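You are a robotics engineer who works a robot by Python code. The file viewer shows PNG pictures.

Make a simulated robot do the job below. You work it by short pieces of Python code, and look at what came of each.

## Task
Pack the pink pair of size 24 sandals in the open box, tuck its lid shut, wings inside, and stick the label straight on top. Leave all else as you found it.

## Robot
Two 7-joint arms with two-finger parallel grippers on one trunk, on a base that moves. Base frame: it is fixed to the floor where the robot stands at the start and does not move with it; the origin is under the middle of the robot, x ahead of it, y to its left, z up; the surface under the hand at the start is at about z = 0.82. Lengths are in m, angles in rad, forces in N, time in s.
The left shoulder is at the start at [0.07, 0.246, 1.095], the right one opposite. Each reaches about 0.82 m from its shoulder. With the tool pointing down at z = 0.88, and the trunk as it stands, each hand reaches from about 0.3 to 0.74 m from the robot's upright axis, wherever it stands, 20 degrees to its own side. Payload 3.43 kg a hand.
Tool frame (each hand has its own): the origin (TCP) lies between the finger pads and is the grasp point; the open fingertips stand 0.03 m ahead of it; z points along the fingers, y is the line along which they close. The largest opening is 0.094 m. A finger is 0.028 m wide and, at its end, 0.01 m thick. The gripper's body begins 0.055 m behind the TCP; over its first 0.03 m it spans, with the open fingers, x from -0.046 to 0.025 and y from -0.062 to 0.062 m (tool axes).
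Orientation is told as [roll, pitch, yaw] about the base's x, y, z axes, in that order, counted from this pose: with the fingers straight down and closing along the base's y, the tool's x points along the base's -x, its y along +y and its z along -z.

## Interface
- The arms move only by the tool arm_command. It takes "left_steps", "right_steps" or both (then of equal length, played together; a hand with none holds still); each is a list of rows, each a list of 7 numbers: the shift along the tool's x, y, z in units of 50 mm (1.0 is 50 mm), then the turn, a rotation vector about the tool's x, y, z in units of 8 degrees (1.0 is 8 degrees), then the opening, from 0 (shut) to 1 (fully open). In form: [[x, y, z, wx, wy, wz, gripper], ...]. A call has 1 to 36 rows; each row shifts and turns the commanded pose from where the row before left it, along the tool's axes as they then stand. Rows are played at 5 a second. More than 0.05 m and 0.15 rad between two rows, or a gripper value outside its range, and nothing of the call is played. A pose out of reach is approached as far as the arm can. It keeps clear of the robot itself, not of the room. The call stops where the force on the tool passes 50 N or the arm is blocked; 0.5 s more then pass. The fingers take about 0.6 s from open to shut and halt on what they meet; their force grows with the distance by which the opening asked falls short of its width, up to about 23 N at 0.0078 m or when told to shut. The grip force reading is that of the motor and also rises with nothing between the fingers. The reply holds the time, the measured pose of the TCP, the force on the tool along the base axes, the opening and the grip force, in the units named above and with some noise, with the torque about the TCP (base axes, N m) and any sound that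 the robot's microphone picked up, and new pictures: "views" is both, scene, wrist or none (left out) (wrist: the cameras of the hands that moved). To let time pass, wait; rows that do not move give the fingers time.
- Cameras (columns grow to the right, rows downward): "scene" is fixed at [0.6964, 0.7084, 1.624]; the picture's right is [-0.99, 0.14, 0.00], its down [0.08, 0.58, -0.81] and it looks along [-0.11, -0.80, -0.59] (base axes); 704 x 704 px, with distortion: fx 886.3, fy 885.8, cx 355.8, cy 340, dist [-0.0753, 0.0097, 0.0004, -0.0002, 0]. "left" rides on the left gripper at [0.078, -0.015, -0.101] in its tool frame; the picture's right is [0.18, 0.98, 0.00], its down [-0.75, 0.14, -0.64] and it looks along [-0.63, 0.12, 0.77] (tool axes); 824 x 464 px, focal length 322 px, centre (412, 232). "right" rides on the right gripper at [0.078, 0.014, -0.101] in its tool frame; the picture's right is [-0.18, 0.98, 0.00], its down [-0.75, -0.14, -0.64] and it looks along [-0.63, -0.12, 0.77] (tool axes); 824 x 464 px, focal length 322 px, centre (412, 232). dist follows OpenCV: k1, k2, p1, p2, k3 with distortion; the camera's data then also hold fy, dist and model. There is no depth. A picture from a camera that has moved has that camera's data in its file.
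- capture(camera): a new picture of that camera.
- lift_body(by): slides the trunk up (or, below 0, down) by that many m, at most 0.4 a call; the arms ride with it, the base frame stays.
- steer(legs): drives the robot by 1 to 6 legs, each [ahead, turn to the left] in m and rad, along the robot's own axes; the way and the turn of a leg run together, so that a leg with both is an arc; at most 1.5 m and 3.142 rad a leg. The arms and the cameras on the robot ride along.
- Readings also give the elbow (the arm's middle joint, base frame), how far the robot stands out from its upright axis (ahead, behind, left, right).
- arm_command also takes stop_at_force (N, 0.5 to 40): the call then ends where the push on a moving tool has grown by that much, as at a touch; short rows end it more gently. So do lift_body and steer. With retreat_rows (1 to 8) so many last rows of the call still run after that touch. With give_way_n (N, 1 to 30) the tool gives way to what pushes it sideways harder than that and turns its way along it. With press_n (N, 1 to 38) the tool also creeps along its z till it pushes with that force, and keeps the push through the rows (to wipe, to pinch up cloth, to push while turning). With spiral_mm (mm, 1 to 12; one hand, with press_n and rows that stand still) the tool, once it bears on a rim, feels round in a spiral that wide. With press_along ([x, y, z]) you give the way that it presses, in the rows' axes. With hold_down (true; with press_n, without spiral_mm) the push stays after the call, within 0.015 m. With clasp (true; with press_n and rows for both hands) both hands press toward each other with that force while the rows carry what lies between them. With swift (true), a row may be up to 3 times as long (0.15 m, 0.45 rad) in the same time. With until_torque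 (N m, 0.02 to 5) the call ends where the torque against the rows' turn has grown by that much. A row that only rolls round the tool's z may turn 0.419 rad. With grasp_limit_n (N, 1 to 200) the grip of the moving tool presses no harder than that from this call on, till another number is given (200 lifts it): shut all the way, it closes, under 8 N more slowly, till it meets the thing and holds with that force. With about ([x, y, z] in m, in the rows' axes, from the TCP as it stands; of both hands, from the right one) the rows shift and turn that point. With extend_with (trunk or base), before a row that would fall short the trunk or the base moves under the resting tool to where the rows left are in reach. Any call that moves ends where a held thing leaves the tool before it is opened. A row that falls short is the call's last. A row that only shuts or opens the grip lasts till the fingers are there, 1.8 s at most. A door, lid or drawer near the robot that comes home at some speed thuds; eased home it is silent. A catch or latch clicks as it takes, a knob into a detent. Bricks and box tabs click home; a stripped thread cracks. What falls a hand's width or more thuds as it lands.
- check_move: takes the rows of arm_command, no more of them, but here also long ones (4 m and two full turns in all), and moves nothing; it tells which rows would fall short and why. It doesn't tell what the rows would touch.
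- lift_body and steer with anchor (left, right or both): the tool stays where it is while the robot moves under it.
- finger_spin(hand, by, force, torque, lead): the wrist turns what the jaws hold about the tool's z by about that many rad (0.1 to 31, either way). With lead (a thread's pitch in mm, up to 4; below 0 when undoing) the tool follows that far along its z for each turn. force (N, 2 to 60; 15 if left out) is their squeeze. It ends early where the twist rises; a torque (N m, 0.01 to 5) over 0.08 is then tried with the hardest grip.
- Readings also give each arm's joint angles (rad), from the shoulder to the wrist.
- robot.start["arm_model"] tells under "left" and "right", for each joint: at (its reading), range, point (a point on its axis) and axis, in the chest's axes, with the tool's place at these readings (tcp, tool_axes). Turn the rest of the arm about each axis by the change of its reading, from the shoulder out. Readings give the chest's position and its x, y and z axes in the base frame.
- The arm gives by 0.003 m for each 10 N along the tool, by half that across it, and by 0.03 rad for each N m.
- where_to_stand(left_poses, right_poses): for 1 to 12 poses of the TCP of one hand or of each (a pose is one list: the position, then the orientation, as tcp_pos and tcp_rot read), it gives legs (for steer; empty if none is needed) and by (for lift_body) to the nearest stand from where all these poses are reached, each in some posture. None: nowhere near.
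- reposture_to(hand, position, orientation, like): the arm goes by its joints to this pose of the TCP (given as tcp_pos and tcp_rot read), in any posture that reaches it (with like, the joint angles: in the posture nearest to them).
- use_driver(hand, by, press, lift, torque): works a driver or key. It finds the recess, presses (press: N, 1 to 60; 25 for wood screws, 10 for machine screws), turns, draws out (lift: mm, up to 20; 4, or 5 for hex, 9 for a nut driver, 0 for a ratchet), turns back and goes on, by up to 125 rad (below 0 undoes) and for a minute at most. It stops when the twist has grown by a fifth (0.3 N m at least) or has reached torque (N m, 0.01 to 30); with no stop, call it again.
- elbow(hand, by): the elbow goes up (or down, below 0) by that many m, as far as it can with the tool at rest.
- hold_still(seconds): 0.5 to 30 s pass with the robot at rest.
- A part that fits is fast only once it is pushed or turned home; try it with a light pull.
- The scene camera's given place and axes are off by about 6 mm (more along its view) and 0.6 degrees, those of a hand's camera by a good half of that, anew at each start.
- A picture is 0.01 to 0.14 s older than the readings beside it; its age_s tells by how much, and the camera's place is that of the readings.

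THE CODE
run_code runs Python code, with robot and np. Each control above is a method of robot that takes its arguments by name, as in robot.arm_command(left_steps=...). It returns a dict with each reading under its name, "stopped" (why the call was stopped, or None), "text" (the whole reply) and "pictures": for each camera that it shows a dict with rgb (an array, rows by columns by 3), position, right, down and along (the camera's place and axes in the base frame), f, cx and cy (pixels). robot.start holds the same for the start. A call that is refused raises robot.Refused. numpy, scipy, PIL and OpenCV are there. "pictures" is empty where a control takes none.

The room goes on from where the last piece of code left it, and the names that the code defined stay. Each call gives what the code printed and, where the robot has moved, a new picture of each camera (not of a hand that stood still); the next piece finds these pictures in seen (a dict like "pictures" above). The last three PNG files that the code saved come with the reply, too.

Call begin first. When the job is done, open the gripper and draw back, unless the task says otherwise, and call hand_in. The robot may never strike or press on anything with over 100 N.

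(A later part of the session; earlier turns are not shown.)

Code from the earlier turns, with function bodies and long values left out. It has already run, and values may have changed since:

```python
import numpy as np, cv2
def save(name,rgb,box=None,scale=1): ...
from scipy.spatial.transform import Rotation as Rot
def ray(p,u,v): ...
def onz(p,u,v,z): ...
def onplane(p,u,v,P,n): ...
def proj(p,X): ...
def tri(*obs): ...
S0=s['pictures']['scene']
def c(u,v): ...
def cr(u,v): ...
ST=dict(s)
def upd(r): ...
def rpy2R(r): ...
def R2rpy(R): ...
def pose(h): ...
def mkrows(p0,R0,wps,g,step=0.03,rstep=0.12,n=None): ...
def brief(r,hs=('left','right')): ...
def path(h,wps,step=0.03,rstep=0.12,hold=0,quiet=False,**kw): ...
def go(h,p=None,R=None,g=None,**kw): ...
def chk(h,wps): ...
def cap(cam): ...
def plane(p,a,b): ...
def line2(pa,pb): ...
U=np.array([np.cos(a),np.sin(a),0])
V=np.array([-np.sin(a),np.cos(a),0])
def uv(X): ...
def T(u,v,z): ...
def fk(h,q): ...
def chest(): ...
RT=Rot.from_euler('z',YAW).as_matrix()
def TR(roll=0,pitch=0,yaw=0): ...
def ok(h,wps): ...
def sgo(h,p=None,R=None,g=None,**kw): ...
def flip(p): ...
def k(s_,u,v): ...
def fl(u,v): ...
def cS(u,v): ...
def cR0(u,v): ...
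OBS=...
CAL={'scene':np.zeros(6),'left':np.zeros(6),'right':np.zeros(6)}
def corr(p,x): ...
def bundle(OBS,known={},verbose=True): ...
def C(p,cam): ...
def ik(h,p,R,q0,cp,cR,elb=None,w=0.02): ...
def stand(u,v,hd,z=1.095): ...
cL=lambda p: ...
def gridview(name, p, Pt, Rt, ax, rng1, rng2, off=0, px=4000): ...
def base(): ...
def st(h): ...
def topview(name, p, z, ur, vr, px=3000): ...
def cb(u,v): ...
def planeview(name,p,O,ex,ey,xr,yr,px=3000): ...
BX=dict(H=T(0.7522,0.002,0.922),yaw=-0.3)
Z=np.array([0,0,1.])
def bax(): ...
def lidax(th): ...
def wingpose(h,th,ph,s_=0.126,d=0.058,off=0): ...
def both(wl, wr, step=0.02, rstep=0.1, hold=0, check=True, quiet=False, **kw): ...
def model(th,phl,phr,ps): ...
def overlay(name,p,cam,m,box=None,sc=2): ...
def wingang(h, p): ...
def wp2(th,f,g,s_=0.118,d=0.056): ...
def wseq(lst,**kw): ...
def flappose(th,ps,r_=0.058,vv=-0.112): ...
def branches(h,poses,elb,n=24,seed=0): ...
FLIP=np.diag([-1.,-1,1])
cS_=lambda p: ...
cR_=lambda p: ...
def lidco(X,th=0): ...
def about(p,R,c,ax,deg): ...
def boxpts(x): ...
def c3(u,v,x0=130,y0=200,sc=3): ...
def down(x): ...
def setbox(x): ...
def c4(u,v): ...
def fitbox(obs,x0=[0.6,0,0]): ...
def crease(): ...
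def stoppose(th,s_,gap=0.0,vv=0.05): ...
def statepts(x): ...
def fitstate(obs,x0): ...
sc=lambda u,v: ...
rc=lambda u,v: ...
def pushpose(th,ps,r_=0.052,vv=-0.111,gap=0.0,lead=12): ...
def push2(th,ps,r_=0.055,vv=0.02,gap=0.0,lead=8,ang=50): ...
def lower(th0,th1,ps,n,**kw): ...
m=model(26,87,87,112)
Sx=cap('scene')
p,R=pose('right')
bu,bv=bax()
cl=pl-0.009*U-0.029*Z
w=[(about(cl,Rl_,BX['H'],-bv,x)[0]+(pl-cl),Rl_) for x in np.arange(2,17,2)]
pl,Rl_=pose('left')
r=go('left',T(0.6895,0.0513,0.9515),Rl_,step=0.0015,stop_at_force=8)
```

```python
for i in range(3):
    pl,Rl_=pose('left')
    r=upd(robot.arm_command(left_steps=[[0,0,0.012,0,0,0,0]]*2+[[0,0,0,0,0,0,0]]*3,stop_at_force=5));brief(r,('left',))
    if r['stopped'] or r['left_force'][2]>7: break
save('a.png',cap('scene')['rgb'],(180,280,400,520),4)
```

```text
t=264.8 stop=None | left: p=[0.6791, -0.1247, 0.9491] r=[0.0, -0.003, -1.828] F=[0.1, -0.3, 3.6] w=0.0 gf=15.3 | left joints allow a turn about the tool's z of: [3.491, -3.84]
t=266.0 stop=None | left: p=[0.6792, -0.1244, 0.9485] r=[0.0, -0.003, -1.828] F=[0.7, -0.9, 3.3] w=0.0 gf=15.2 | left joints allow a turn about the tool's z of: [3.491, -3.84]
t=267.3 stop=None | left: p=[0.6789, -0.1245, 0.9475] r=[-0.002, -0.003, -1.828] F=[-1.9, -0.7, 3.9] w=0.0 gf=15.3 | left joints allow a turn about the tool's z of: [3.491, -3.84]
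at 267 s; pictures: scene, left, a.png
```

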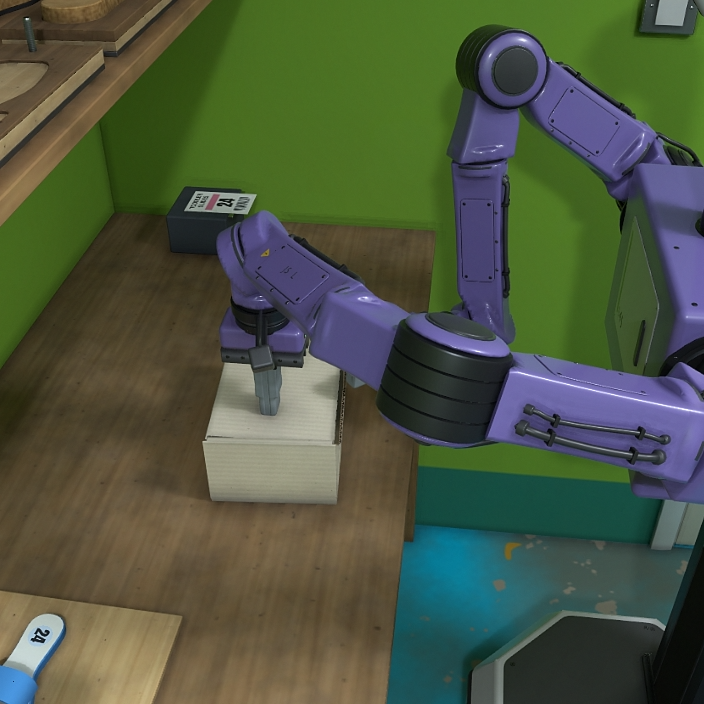

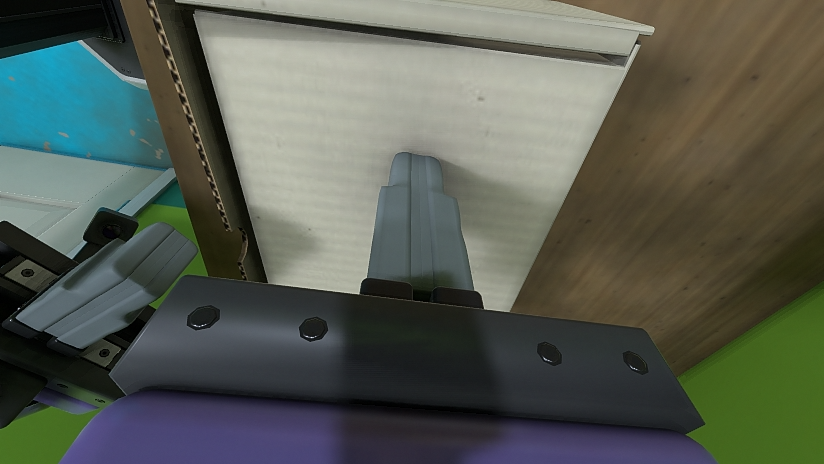

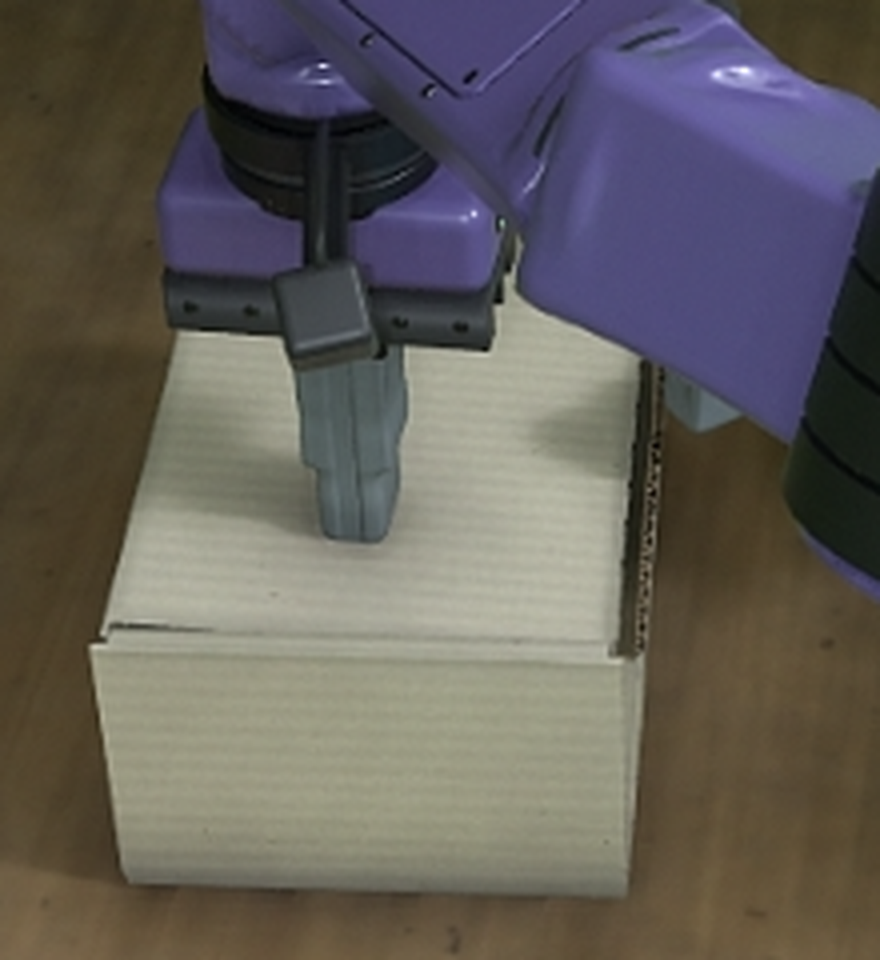

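```python
pl,Rl_=pose('left')
go('left',pl+0.02*Z,Rl_,step=0.002,hold=3)
go('left',pl+0.07*Z+0.10*V+0.02*U,Rl_,step=0.015,hold=6);st('left')
Lx=cap('left');Sx=cap('scene')
save('a.png',Sx['rgb'],(180,280,400,520),4);save('b.png',Lx['rgb'],(100,0,724,330),2)
```

```text
t=270.0 stop=None | left: p=[0.6799, -0.125, 0.9651] r=[-0.002, -0.003, -1.828] F=[0.6, -0.3, 0.7] w=0.0 gf=15.7 | left joints allow a turn about the tool's z of: [3.665, -3.84]
t=272.9 stop=None | left: p=[0.7253, -0.0334, 1.0193] r=[-0.002, -0.003, -1.828] F=[-0.1, -1.0, 0.1] w=0.0 gf=15.7 | left joints allow a turn about the tool's z of: [3.491, -4.014]
left uvz [0.71   0.1517 1.0193] rpy [ -0.1  -0.2 -90. ] elbow [0.4554 0.3725 1.2093] q [2.065, 0.532, 1.18, 1.4, -0.546, -1.848, -0.199] w 0.0
at 273 s; pictures: scene, left, a.png, b.png
```

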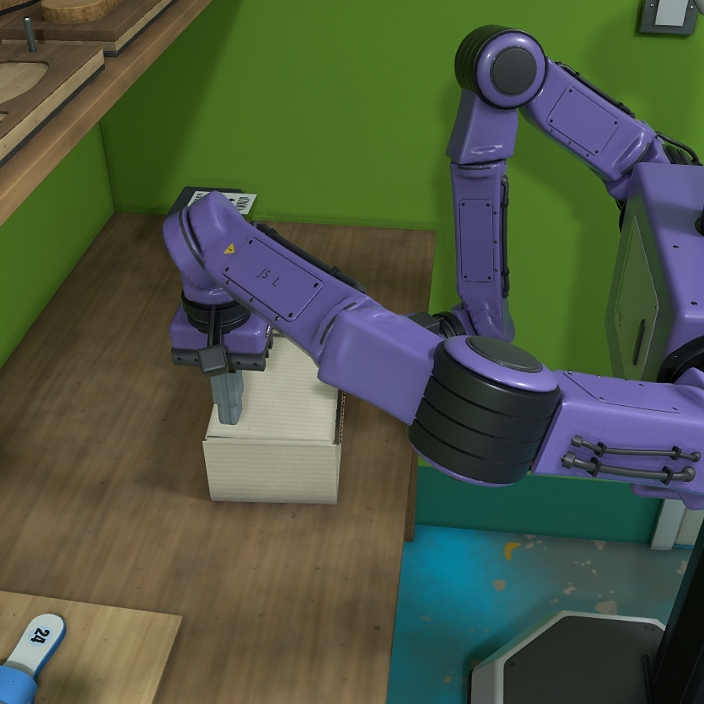

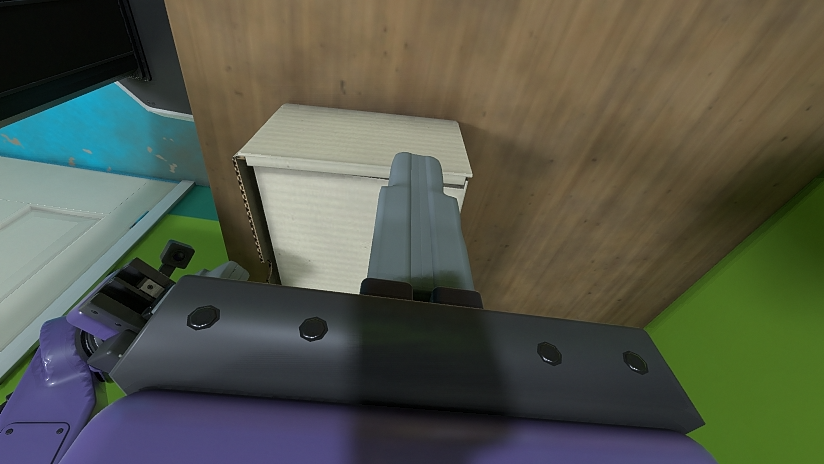

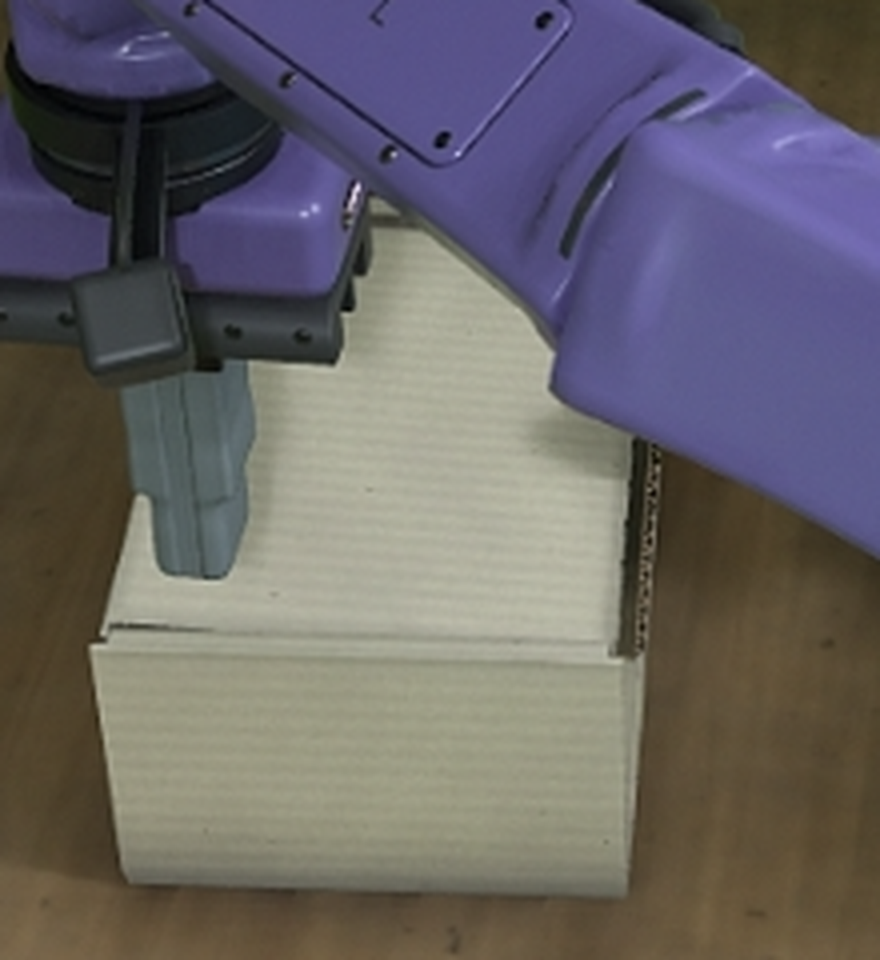

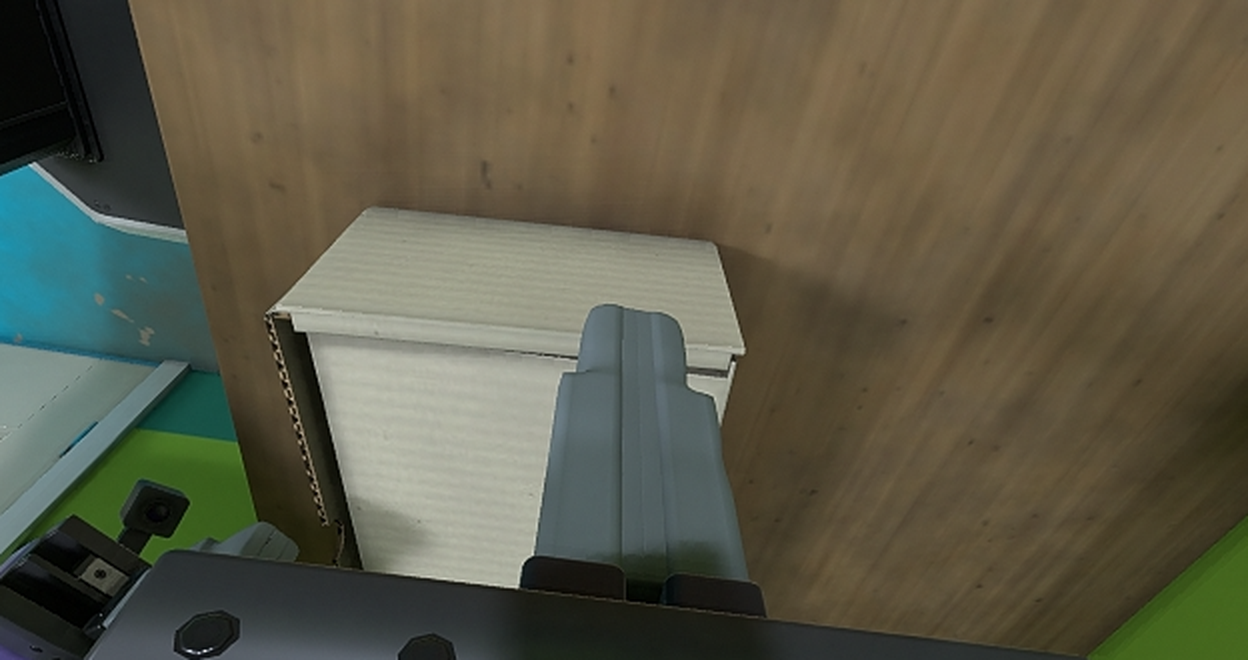

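```python
sgo('left',T(0.60,0.32,1.02),TR(0,0,-50),step=0.025)
p,R=pose('right')
if ok('right',[(p-0.06*V,R)]): go('right',p-0.06*V,R,step=0.02)
r=upd(robot.lift_body(by=0.13));st('right')
cp,cR=chest();pr,Rr=T(0.62,-0.28,1.12),TR(0,-25,0);q=np.array([2.4,0.8,0.9,1.9,-0.8,-1.5,1.2])
for it in range(3): q,e,er,pts=ik('right',pr,Rr,q,cp,cR,elb=T(0.35,-0.44,1.35))
print(q,e,er)
r=upd(robot.reposture_to(hand='right',position=[float(x) for x in pr],orientation=[float(x) for x in R2rpy(Rr)],like=[float(x) for x in q]));brief(r,('right',));st('right')
```

```text
t=275.3 stop=None | left: p=[0.6594, 0.1569, 1.0184] r=[-0.001, 0.003, -1.129] F=[-0.1, 0.1, -0.1] w=0.0 gf=15.4 | left joints allow a turn about the tool's z of: [3.665, -4.014]
t=276.5 stop=None | right: p=[0.5384, -0.2023, 0.949] r=[-2.5, -1.506, 2.983] F=[-0.4, 0.6, 0.0] w=0.0003 gf=17.7 | right joints allow a turn about the tool's z of: [4.189, -0.873]
right uvz [ 0.5727 -0.0593  1.079 ] rpy [-143.   -86.3 -174.6] elbow [ 0.4323 -0.2181  1.4019] q [2.347, -0.066, 0.201, 2.426, -1.234, 2.004, -0.826] w 0.0003
[ 2.8018  1.032   0.432   2.1883 -1.1464 -1.1947  1.2208] 1.9050364452584786e-05 7.7522364128765e-05
t=283.0 stop=None | right: p=[0.5278, -0.4294, 1.1198] r=[0.001, -0.437, -0.26] F=[-0.6, -0.3, 0.9] w=0.0003 gf=18.0
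right uvz [ 0.6195 -0.2814  1.1198] rpy [  0.1 -25.   -0.2] elbow [ 0.2861 -0.4952  1.347 ] q [2.716, 1.108, 0.531, 2.192, -1.182, -1.279, 1.264] w 0.0003
at 283 s; pictures: scene, right, left
```

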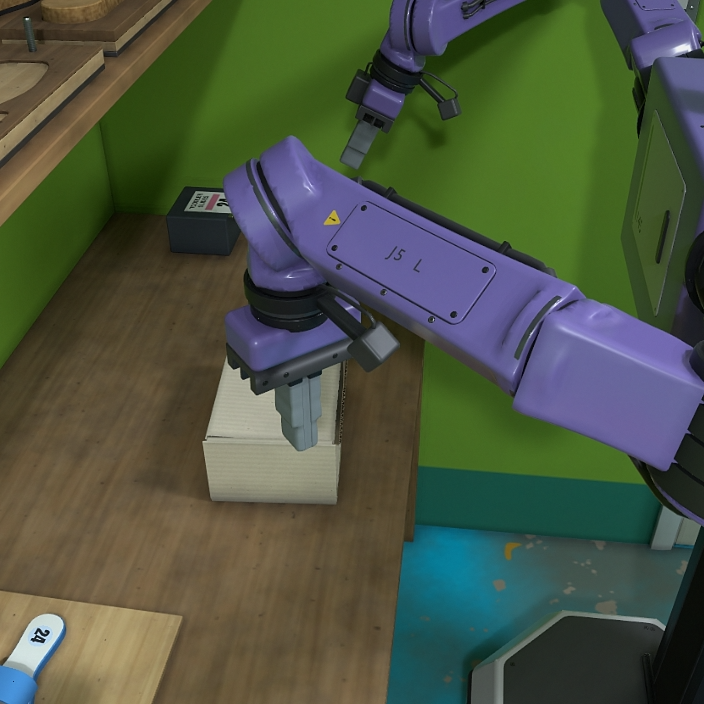

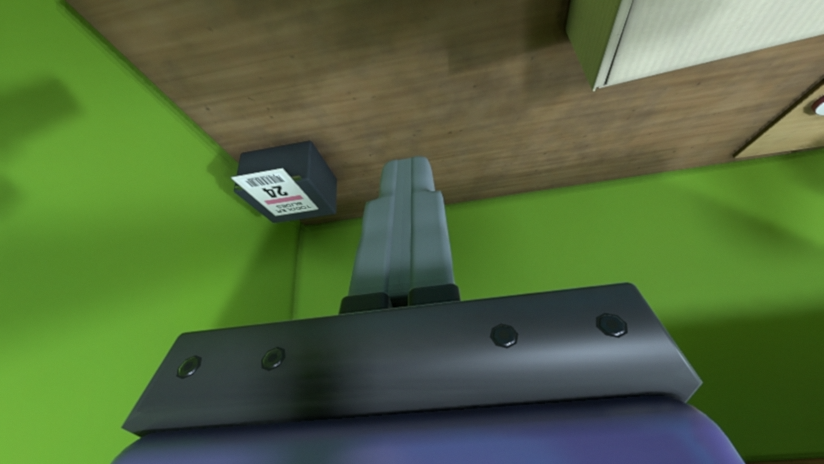

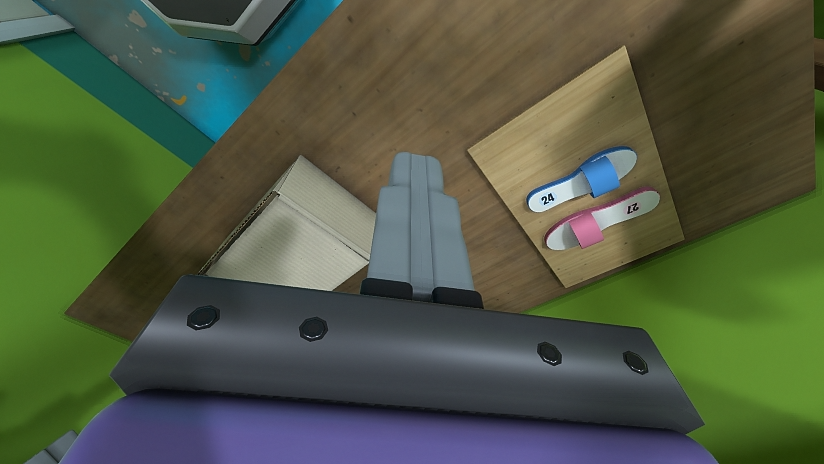

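```python
r=upd(robot.lift_body(by=-0.17))
r=upd(robot.steer(legs=[[0.042,0]]));print(r['stopped'],base());st('right');st('left')
sgo('right',T(0.80,-0.45,0.99),TR(0,-25,0),g=1.0,step=0.025,hold=3);st('right');Rd1=cap('right')
sgo('right',T(0.91,-0.50,0.96),TR(0,-25,0),step=0.02,hold=3);st('right');Rd2=cap('right')
Sd=cap('scene')
save('a.png',Rd1['rgb'],(250,50,550,300),4);save('b.png',Sd['rgb'],(150,170,280,270),8)
```

```text
None (np.float64(0.1850800915108341), np.float64(0.003065897314209462), np.float64(-0.8844520275583945))
right uvz [ 0.6597 -0.2803  0.9508] rpy [  0.1 -25.   -0.1] elbow [ 0.3291 -0.4969  1.1726] q [2.702, 1.117, 0.545, 2.192, -1.185, -1.288, 1.267] w 0.0003
left uvz [0.6394 0.3196 0.9804] rpy [  0.1  -0.1 -49.9] elbow [0.3634 0.5073 1.1499] q [2.433, 1.162, 0.906, 1.929, -0.59, -1.958, 0.445] w 0.0
t=289.4 stop=None | right: p=[0.6618, -0.6398, 0.9886] r=[0.005, -0.434, -0.257] F=[0.0, 0.6, 0.0] w=0.0939 gf=0.0 | right joints allow a turn about the tool's z of: [3.491, -3.665]
right uvz [ 0.8025 -0.4509  0.9886] rpy [  0.3 -24.9  -0. ] elbow [ 0.3887 -0.4712  1.1702] q [2.375, 0.972, 0.686, 1.335, -0.833, -1.274, 0.515] w 0.0939
NOT OK: right hand would fall short: row 4 (row 4: the arm is stretched; short by 0.012 m and 0.0 rad; no clear posture reaches the last pose from here; it does with the base 0.1 m ahead and 0.0 to the left; it does with the tool turned by [-0.14, -0.506, 0.0] rad about the base axes; with extend_with the robot looks for a place from which the rows are in reach)
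Traceback (most recent call last):
  File "code72", line 5, in <module>
    sgo('right',T(0.91,-0.50,0.96),TR(0,-25,0),step=0.02,hold=3);st('right');Rd2=cap('right')
    ~~~^^^^^^^^^^^^^^^^^^^^^^^^^^^^^^^^^^^^^^^^^^^^^^^^^^^^^^^^^
  File "code8", line 12, in sgo
    if not ok(h,[(p,R,g)]): raise RuntimeError('out of reach')
                            ^^^^^^^^^^^^^^^^^^^^^^^^^^^^^^^^^^
RuntimeError: out of reach
at 289 s; pictures: scene, right, left
```

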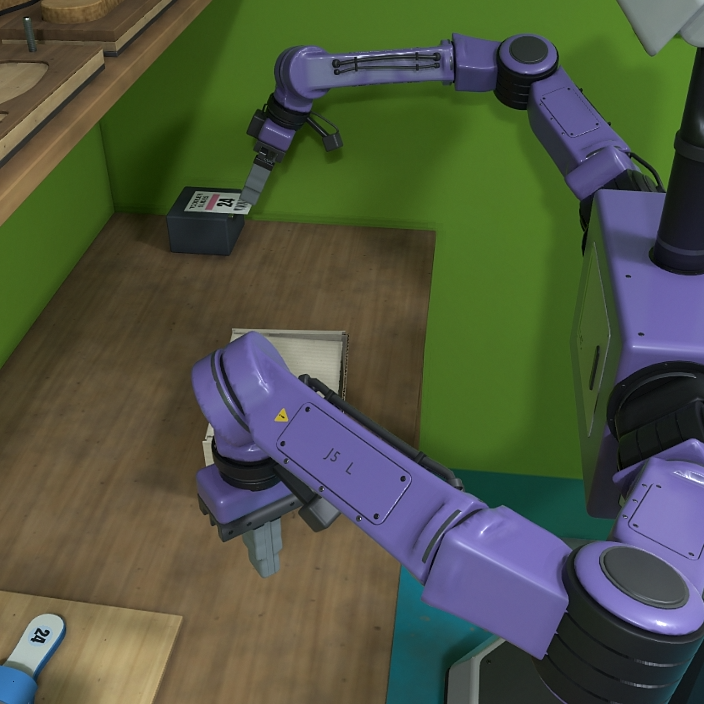

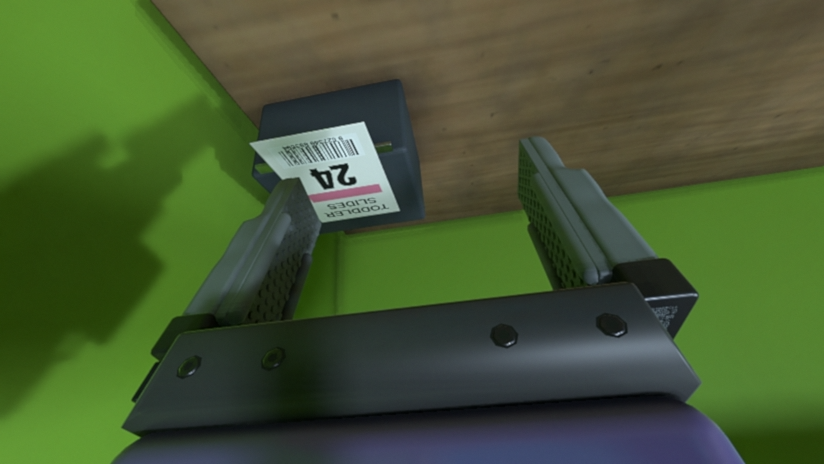

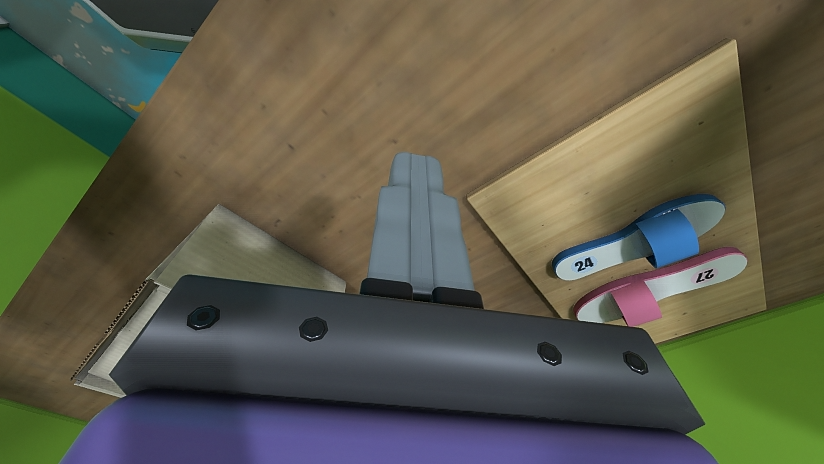

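```python
sgo('right',T(0.885,-0.52,0.975),TR(0,-32,0),step=0.02,hold=3);st('right');Rd2=cap('right')
Sd=cap('scene')
save('a.png',Rd1['rgb'],(230,60,450,250),5);save('b.png',Rd2['rgb'],(280,0,560,220),4);save('c.png',S0['rgb'],(150,170,280,270),8)
```

```text
t=291.3 stop=None | right: p=[0.7233, -0.7248, 0.9778] r=[-0.006, -0.557, -0.253] F=[0.1, 0.0, 0.2] w=0.0939 gf=0.0 | right joints allow a turn about the tool's z of: [3.142, -3.142]
right uvz [ 0.8835 -0.5175  0.9778] rpy [ -0.3 -31.9   0.2] elbow [ 0.4582 -0.4294  1.1286] q [1.998, 0.764, 0.845, 0.707, -0.625, -1.173, 0.096] w 0.0939
at 291 s; pictures: scene, right, a.png, b.png, c.png
```

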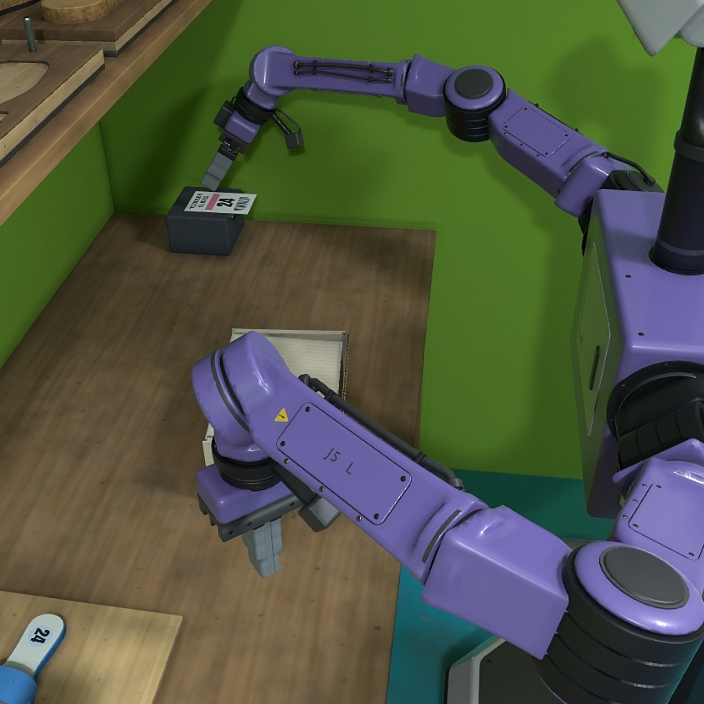

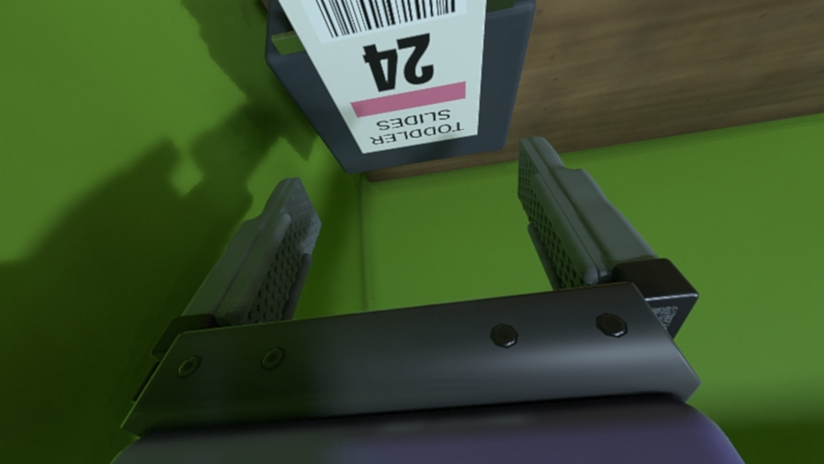

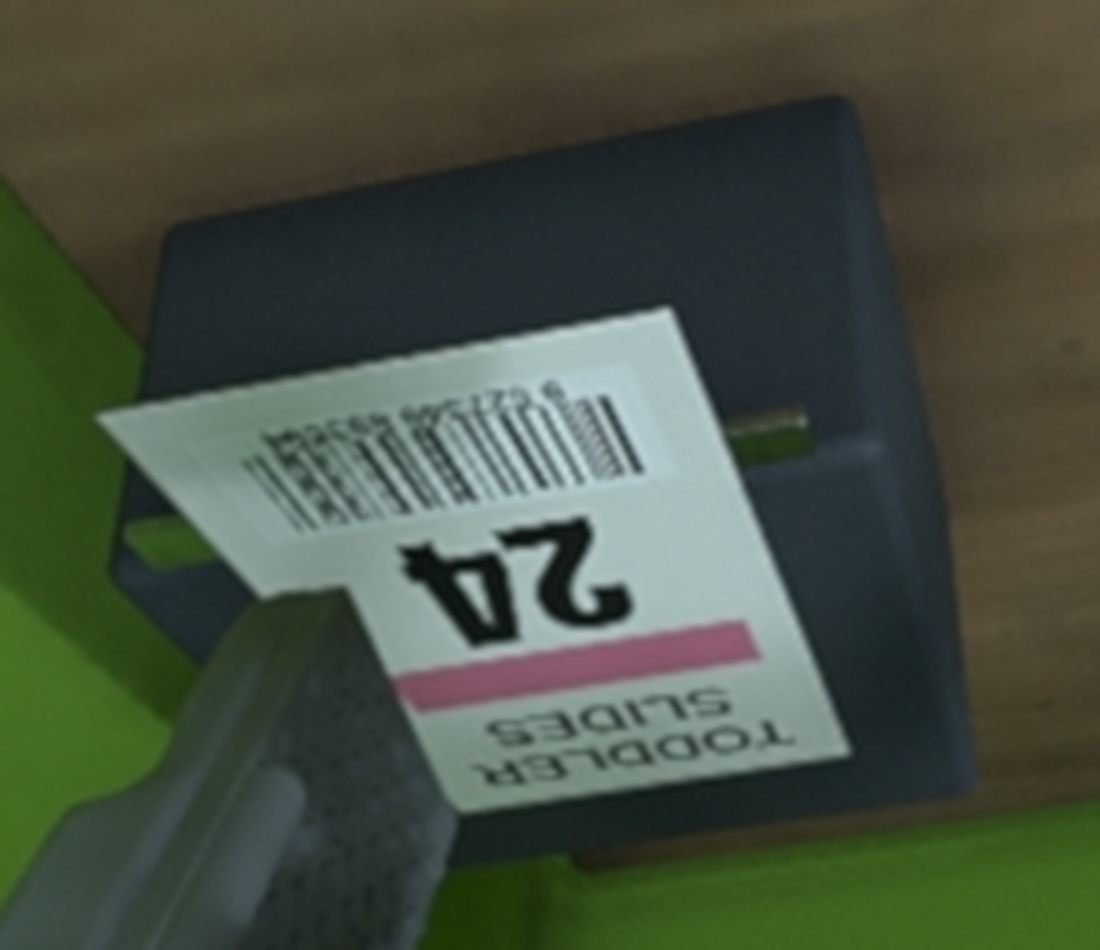

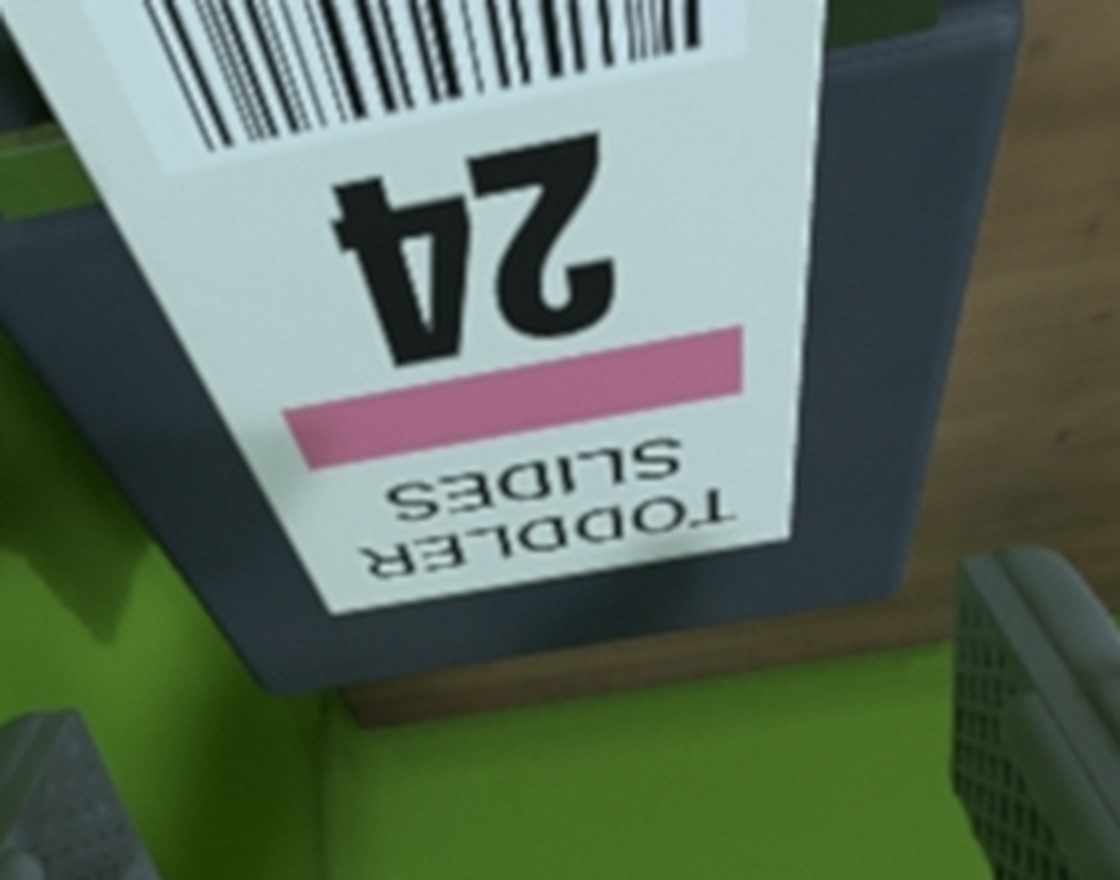

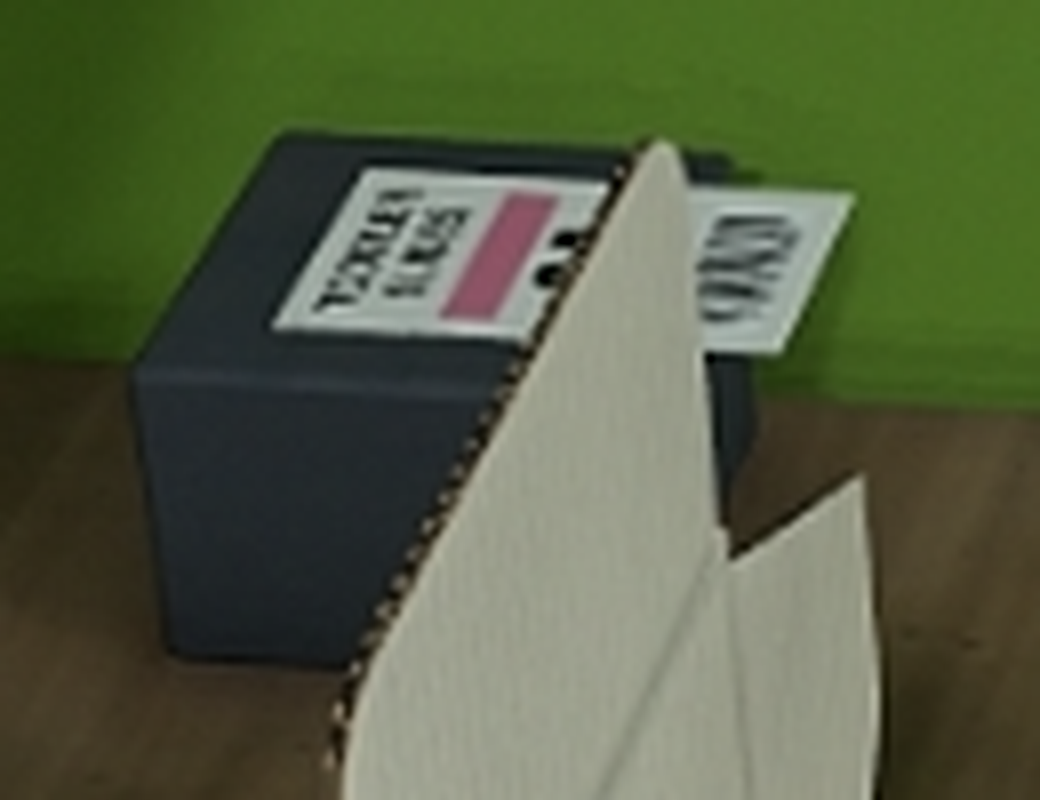

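```python
a5=lambda u,v:c3(u,v,230,60,5);b4=lambda u,v:c3(u,v,280,0,4);s8=lambda u,v:c3(u,v,150,170,8)
OBS.update({
'labNL':[('scene',S0,s8(781,353)),('right',Rd1,a5(671,306))],
'labNR':[('scene',S0,s8(856,195)),('right',Rd1,a5(95,414))],
'labFL':[('scene',S0,s8(271,329)),('right',Rd1,a5(851,755)),('right',Rd2,b4(790,539))],
'labFR':[('scene',S0,s8(365,169)),('right',Rd2,b4(333,613))],
'pinkNL':[('right',Rd1,a5(748,619)),('right',Rd2,b4(743,323))],
'pinkFL':[('scene',S0,s8(439,317)),('right',Rd1,a5(763,658)),('right',Rd2,b4(742,393))],
'pinkFR':[('scene',S0,s8(513,192)),('right',Rd1,a5(417,713)),('right',Rd2,b4(310,471))],
'two':[('right',Rd1,a5(590,516)),('right',Rd2,b4(600,131))],
})
CAL0={k_:v.copy() for k_,v in CAL.items()}
PTS=bundle(OBS)
print(uv(onz(cR_(Rd1),*a5(805,412),0.885)),uv(onz(cR_(Rd1),*a5(128,524),0.885)),uv(onz(cR_(Rd1),*a5(850,95),0.82)),uv(onz(cR_(Rd1),*a5(170,228),0.82)))
```

```text
{'scene': array([ 0.0031,  0.0042, -0.0002,  0.002 , -0.0002, -0.001 ]), 'left': array([ 0.0023, -0.0001,  0.0071, -0.0021, -0.004 , -0.0001]), 'right': array([ 0.    , -0.0006,  0.0062,  0.0006,  0.0018, -0.0018])}
FRt [ 0.5965 -0.1088  0.9219] [0.7, 0.6, 2.1, 2.3]
FLt [0.5983 0.1183 0.9225] [0.6, 0.5, 1.3, 0.5, 1.5]
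FRb [ 0.5975 -0.1089  0.8212] [0.6, 1.0, 1.0, 1.7, 2.4]
FLb [0.598  0.1181 0.8233] [0.0, 0.0, 0.0]
BRin [ 0.7482 -0.1029  0.8263] [0.5, 0.2, 0.4, 0.1]
BLt [0.7547 0.1169 0.9207] [1.5, 1.2, 1.7, 0.4]
BRt [ 0.7499 -0.1096  0.9233] [0.7, 0.4, 0.6, 0.3]
wR1 [ 0.7499 -0.1889  1.0315] [0.5, 1.2, 0.5, 0.4, 1.1]
wR2 [ 0.749  -0.1883  0.9859] [0.8, 0.9, 0.7, 0.9]
wL1 [0.7523 0.1936 1.0314] [0.3, 0.7, 0.4, 0.9]
wL2 [0.7499 0.1926 0.987 ] [0.6, 0.1, 0.8]
lidR [ 0.7503 -0.0999  1.0703] [0.9, 0.6, 0.2]
lidL [0.7521 0.1054 1.0702] [1.5, 0.9, 0.6, 1.4]
boardNR [0.7438 0.2986 0.8244] [1.3, 1.0, 0.5, 0.4]
boardNL [0.7506 0.5078 0.8275] [0.9, 0.5, 0.6, 0.6]
dispNL [ 0.9802 -0.4625  0.8219] [0.9, 0.6, 0.3]
labNL [ 0.8369 -0.4793  0.8972] [0.3, 0.1]
labNR [ 0.8363 -0.555   0.8977] [0.3, 0.1]
labFL [ 0.9519 -0.4798  0.8975] [0.4, 0.3, 0.2]
labFR [ 0.9507 -0.5554  0.8977] [0.3, 0.1]
pinkNL [ 0.9034 -0.4872  0.8975] [0.2, 0.1]
pinkFL [ 0.9157 -0.4875  0.8977] [0.1, 0.5, 0.3]
pinkFR [ 0.9144 -0.5476  0.8984] [0.1, 0.6, 0.4]
two [ 0.8723 -0.5022  0.8977] [0.2, 0.1]
[ 0.873  -0.4701  0.885 ] [ 0.871  -0.5747  0.885 ] [ 0.8744 -0.4596  0.82  ] [ 0.8736 -0.5778  0.82  ]
at 291 s; pictures: none, as the robot has not moved
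```

```python
def labR(pitch=0,yaw=0):
    return RT@Rot.from_euler('z',yaw,degrees=True).as_matrix()@Rot.from_euler('y',pitch,degrees=True).as_matrix()@np.array([[0,1,0],[0,0,1],[1,0,0.]]).T
Pl=T(0.8365+0.014-0.03,-0.5173,0.8975)
ps_=[(Pl-0.05*U,labR()),(Pl,labR()),(Pl-0.08*U+0.05*Z,labR()),(T(0.68,-0.35,1.0),labR(4)),(T(0.63,-0.18,1.0),labR(8)),(T(0.614,0,1.0),labR(8,3)),(T(0.614,0,0.941),labR(8,3)),(T(0.575,0,0.945),labR(8,3))]
bA=branches('right',ps_,T(0.35,-0.5,1.1));print()
bB=branches('right',[(p_,R_@FLIP) for p_,R_ in ps_],T(0.35,-0.5,1.1))
for b_ in bA[:2]: print(b_[1].round(2))
```

```text
at 291 s; pictures: none, as the robot has not moved
```

```python
print(labR(),np.linalg.det(labR()))
for p_,R_ in ps_:
    print(uv(p_));branches('right',[(p_,R_)],T(0.35,-0.5,1.1),n=10)
```

```text
[[ 0.2538  0.      0.9673]
 [ 0.9673  0.     -0.2538]
 [ 0.      1.      0.    ]] 0.9999999999999999
[ 0.7705 -0.5173  0.8975]
0.46 [ 2.5   1.19 -0.1   1.69 -1.37  0.9   1.24] [ 2.5   1.19 -0.1   1.69 -1.37  0.9   1.24]
0.03 [ 2.94  1.66 -0.17  1.69  1.9  -0.45 -1.79] [ 2.94  1.66 -0.17  1.69  1.9  -0.45 -1.79]
0.03 [ 1.89  0.04 -0.79  1.69 -2.83 -1.82 -0.22] [ 1.89  0.04 -0.79  1.69 -2.83 -1.82 -0.22]
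[ 0.8205 -0.5173  0.8975]
0.83 [ 2.14  1.19  0.34  1.51 -1.35  0.77  1.28] [ 2.14  1.19  0.34  1.51 -1.35  0.77  1.28]
0.67 [ 2.14  1.19  0.34  1.51  2.19 -0.77 -1.46] [ 2.14  1.19  0.34  1.51  2.19 -0.77 -1.46]
0.03 [ 1.8   0.   -0.84  1.51 -2.83 -1.64 -0.21] [ 1.8   0.   -0.84  1.51 -2.83 -1.64 -0.21]
[ 0.7405 -0.5173  0.9475]
0.03 [ 2.94  1.11 -0.47  1.86 -1.34  0.87  1.27] [ 2.94  1.11 -0.47  1.86 -1.34  0.87  1.27]
0.03 [ 0.08  1.86  2.54  1.86  2.14 -0.68 -1.59] [ 0.08  1.86  2.54  1.86  2.14 -0.68 -1.59]
0.03 [ 1.99 -0.04 -0.9   1.86 -2.83 -1.91 -0.09] [ 1.99 -0.04 -0.9   1.86 -2.83 -1.91 -0.09]
[ 0.68 -0.35  1.  ]
0.05 [ 0.46  1.92  2.42  2.46 -0.55  0.84  0.3 ] [ 0.46  1.92  2.42  2.46 -0.55  0.84  0.3 ]
0.03 [ 2.94  0.42 -0.36  2.46 -0.84  1.26  1.1 ] [ 2.94  0.42 -0.36  2.46 -0.84  1.26  1.1 ]
[ 0.63 -0.18  1.  ]
[0.614 0.    1.   ]
0.14 [ 1.67  0.38  1.41  2.37 -0.75  2.42 -0.71] [ 1.67  0.38  1.41  2.37 -0.75  2.42 -0.71]
0.14 [ 1.67  0.38  1.41  2.37 -2.05 -2.42 -2.01] [ 1.67  0.38  1.41  2.37 -2.05 -2.42 -2.01]
0.03 [ 0.23 -0.01  2.18  2.37  2.83 -1.71  2.68] [ 0.23 -0.01  2.18  2.37  2.83 -1.71  2.68]
[0.614 0.    0.941]
0.19 [ 1.48  0.38  1.32  2.33 -0.98  2.41 -0.71] [ 1.48  0.38  1.32  2.33 -0.98  2.41 -0.71]
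0.19 [ 1.48  0.38  1.32  2.33 -2.28 -2.41 -2.02] [ 1.48  0.38  1.32  2.33 -2.28 -2.41 -2.02]
0.03 [ 0.28  0.21  2.08  2.33  2.83 -1.7   2.95] [ 0.28  0.21  2.08  2.33  2.83 -1.7   2.95]
[ 0.575 -0.     0.945]
0.11 [ 1.46  0.33  1.32  2.41 -1.25  2.72 -0.98] [ 1.46  0.33  1.32  2.41 -1.25  2.72 -0.98]
0.11 [ 1.46  0.33  1.32  2.41 -2.05 -2.72 -1.78] [ 1.46  0.33  1.32  2.41 -2.05 -2.72 -1.78]
0.03 [ 0.23  0.21  1.99  2.41  2.77 -1.79  2.97] [ 0.23  0.21  1.99  2.41  2.77 -1.79  2.97]
at 291 s; pictures: none, as the robot has not moved
```

```python
sgo('right',T(0.76,-0.48,0.99),TR(0,-40,0),g=0.25,step=0.025)
cp,cR=chest();pr,Rr=T(0.765,-0.517,0.975),labR();q=np.array([2.2,1.19,0.34,1.6,-1.35,0.77,1.28])
for it in range(3): q,e,er,pts=ik('right',pr,Rr,q,cp,cR,elb=T(0.38,-0.47,1.1))
print(q,e,er,uv(pts[3]))
Rr=labR(4)
r=upd(robot.reposture_to(hand='right',position=[float(x) for x in pr],orientation=[float(x) for x in R2rpy(Rr)],like=[float(x) for x in q]));brief(r,('right',));st('right')
print(np.degrees(Rot.from_matrix(pose('right')[1].T@Rr).magnitude()))
```

```text
t=293.1 stop=None | right: p=[0.6136, -0.6586, 0.988] r=[-0.001, -0.702, -0.261] F=[-0.3, 0.6, 0.5] w=0.0234 gf=0.1 | right joints allow a turn about the tool's z of: [2.443, -3.491]
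[ 0.2543  1.743   2.5356  1.8085 -1.2446  0.4597  1.1253] 5.899524198186602e-06 1.3791883092515343e-05 [ 0.2617 -0.5296  1.095 ]
t=297.0 stop=None | right: p=[0.6082, -0.6945, 0.9756] r=[1.503, -0.001, -1.826] F=[0.1, 0.0, -0.8] w=0.0234 gf=0.1
right uvz [ 0.7645 -0.5174  0.9756] rpy [ 86.1  -0.1 -89.9] elbow [ 0.2527 -0.5323  1.0715] q [1.089, 1.665, 1.803, 1.81, -1.005, 0.264, 0.88] w 0.0234
0.15071355191533237
at 297 s; pictures: scene, right
```

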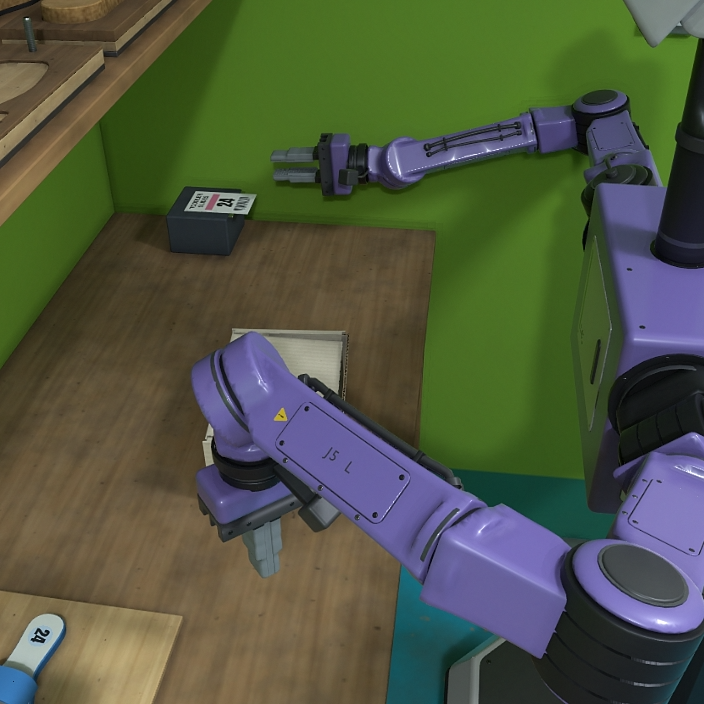

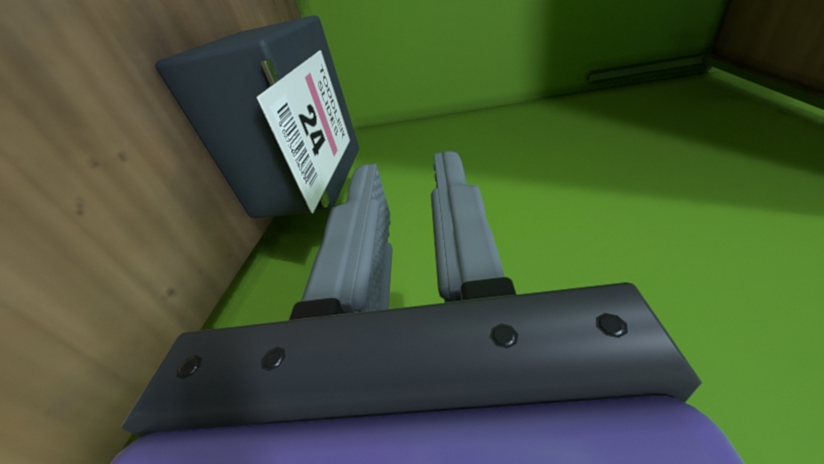

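```python
Rq1=cap('right');pq1=pose('right')
sgo('right',T(0.785,-0.5173,0.8975),labR(),step=0.012,hold=3);st('right')
Rq2=cap('right');pq2=pose('right')
save('a.png',Rq2['rgb'],(320,40,500,300),4);save('b.png',Rq1['rgb'],(230,30,410,240),5)
for n in('labNL','labNR','labFL'): print(n,proj(cR_(Rq2),PTS[n]),proj(cR_(Rq1),PTS[n]))
```

```text
t=299.1 stop=None | right: p=[0.6271, -0.7003, 0.8967] r=[1.57, -0.001, -1.828] F=[1.1, 0.3, 0.4] w=0.0234 gf=0.0 | right joints allow a turn about the tool's z of: [1.745, -4.014]
right uvz [ 0.7843 -0.5182  0.8967] rpy [ 90.   -0.1 -90. ] elbow [ 0.2925 -0.5285  1.0444] q [1.037, 1.487, 1.653, 1.621, -1.477, 0.539, 1.159] w 0.0234
labNL [397.815   79.9198] [261.3191  93.1842]
labNR [425.8344 217.5651] [316.0631 210.507 ]
labFL [403.8854  35.1324] [323.2603  46.9899]
at 299 s; pictures: scene, right, a.png, b.png
```

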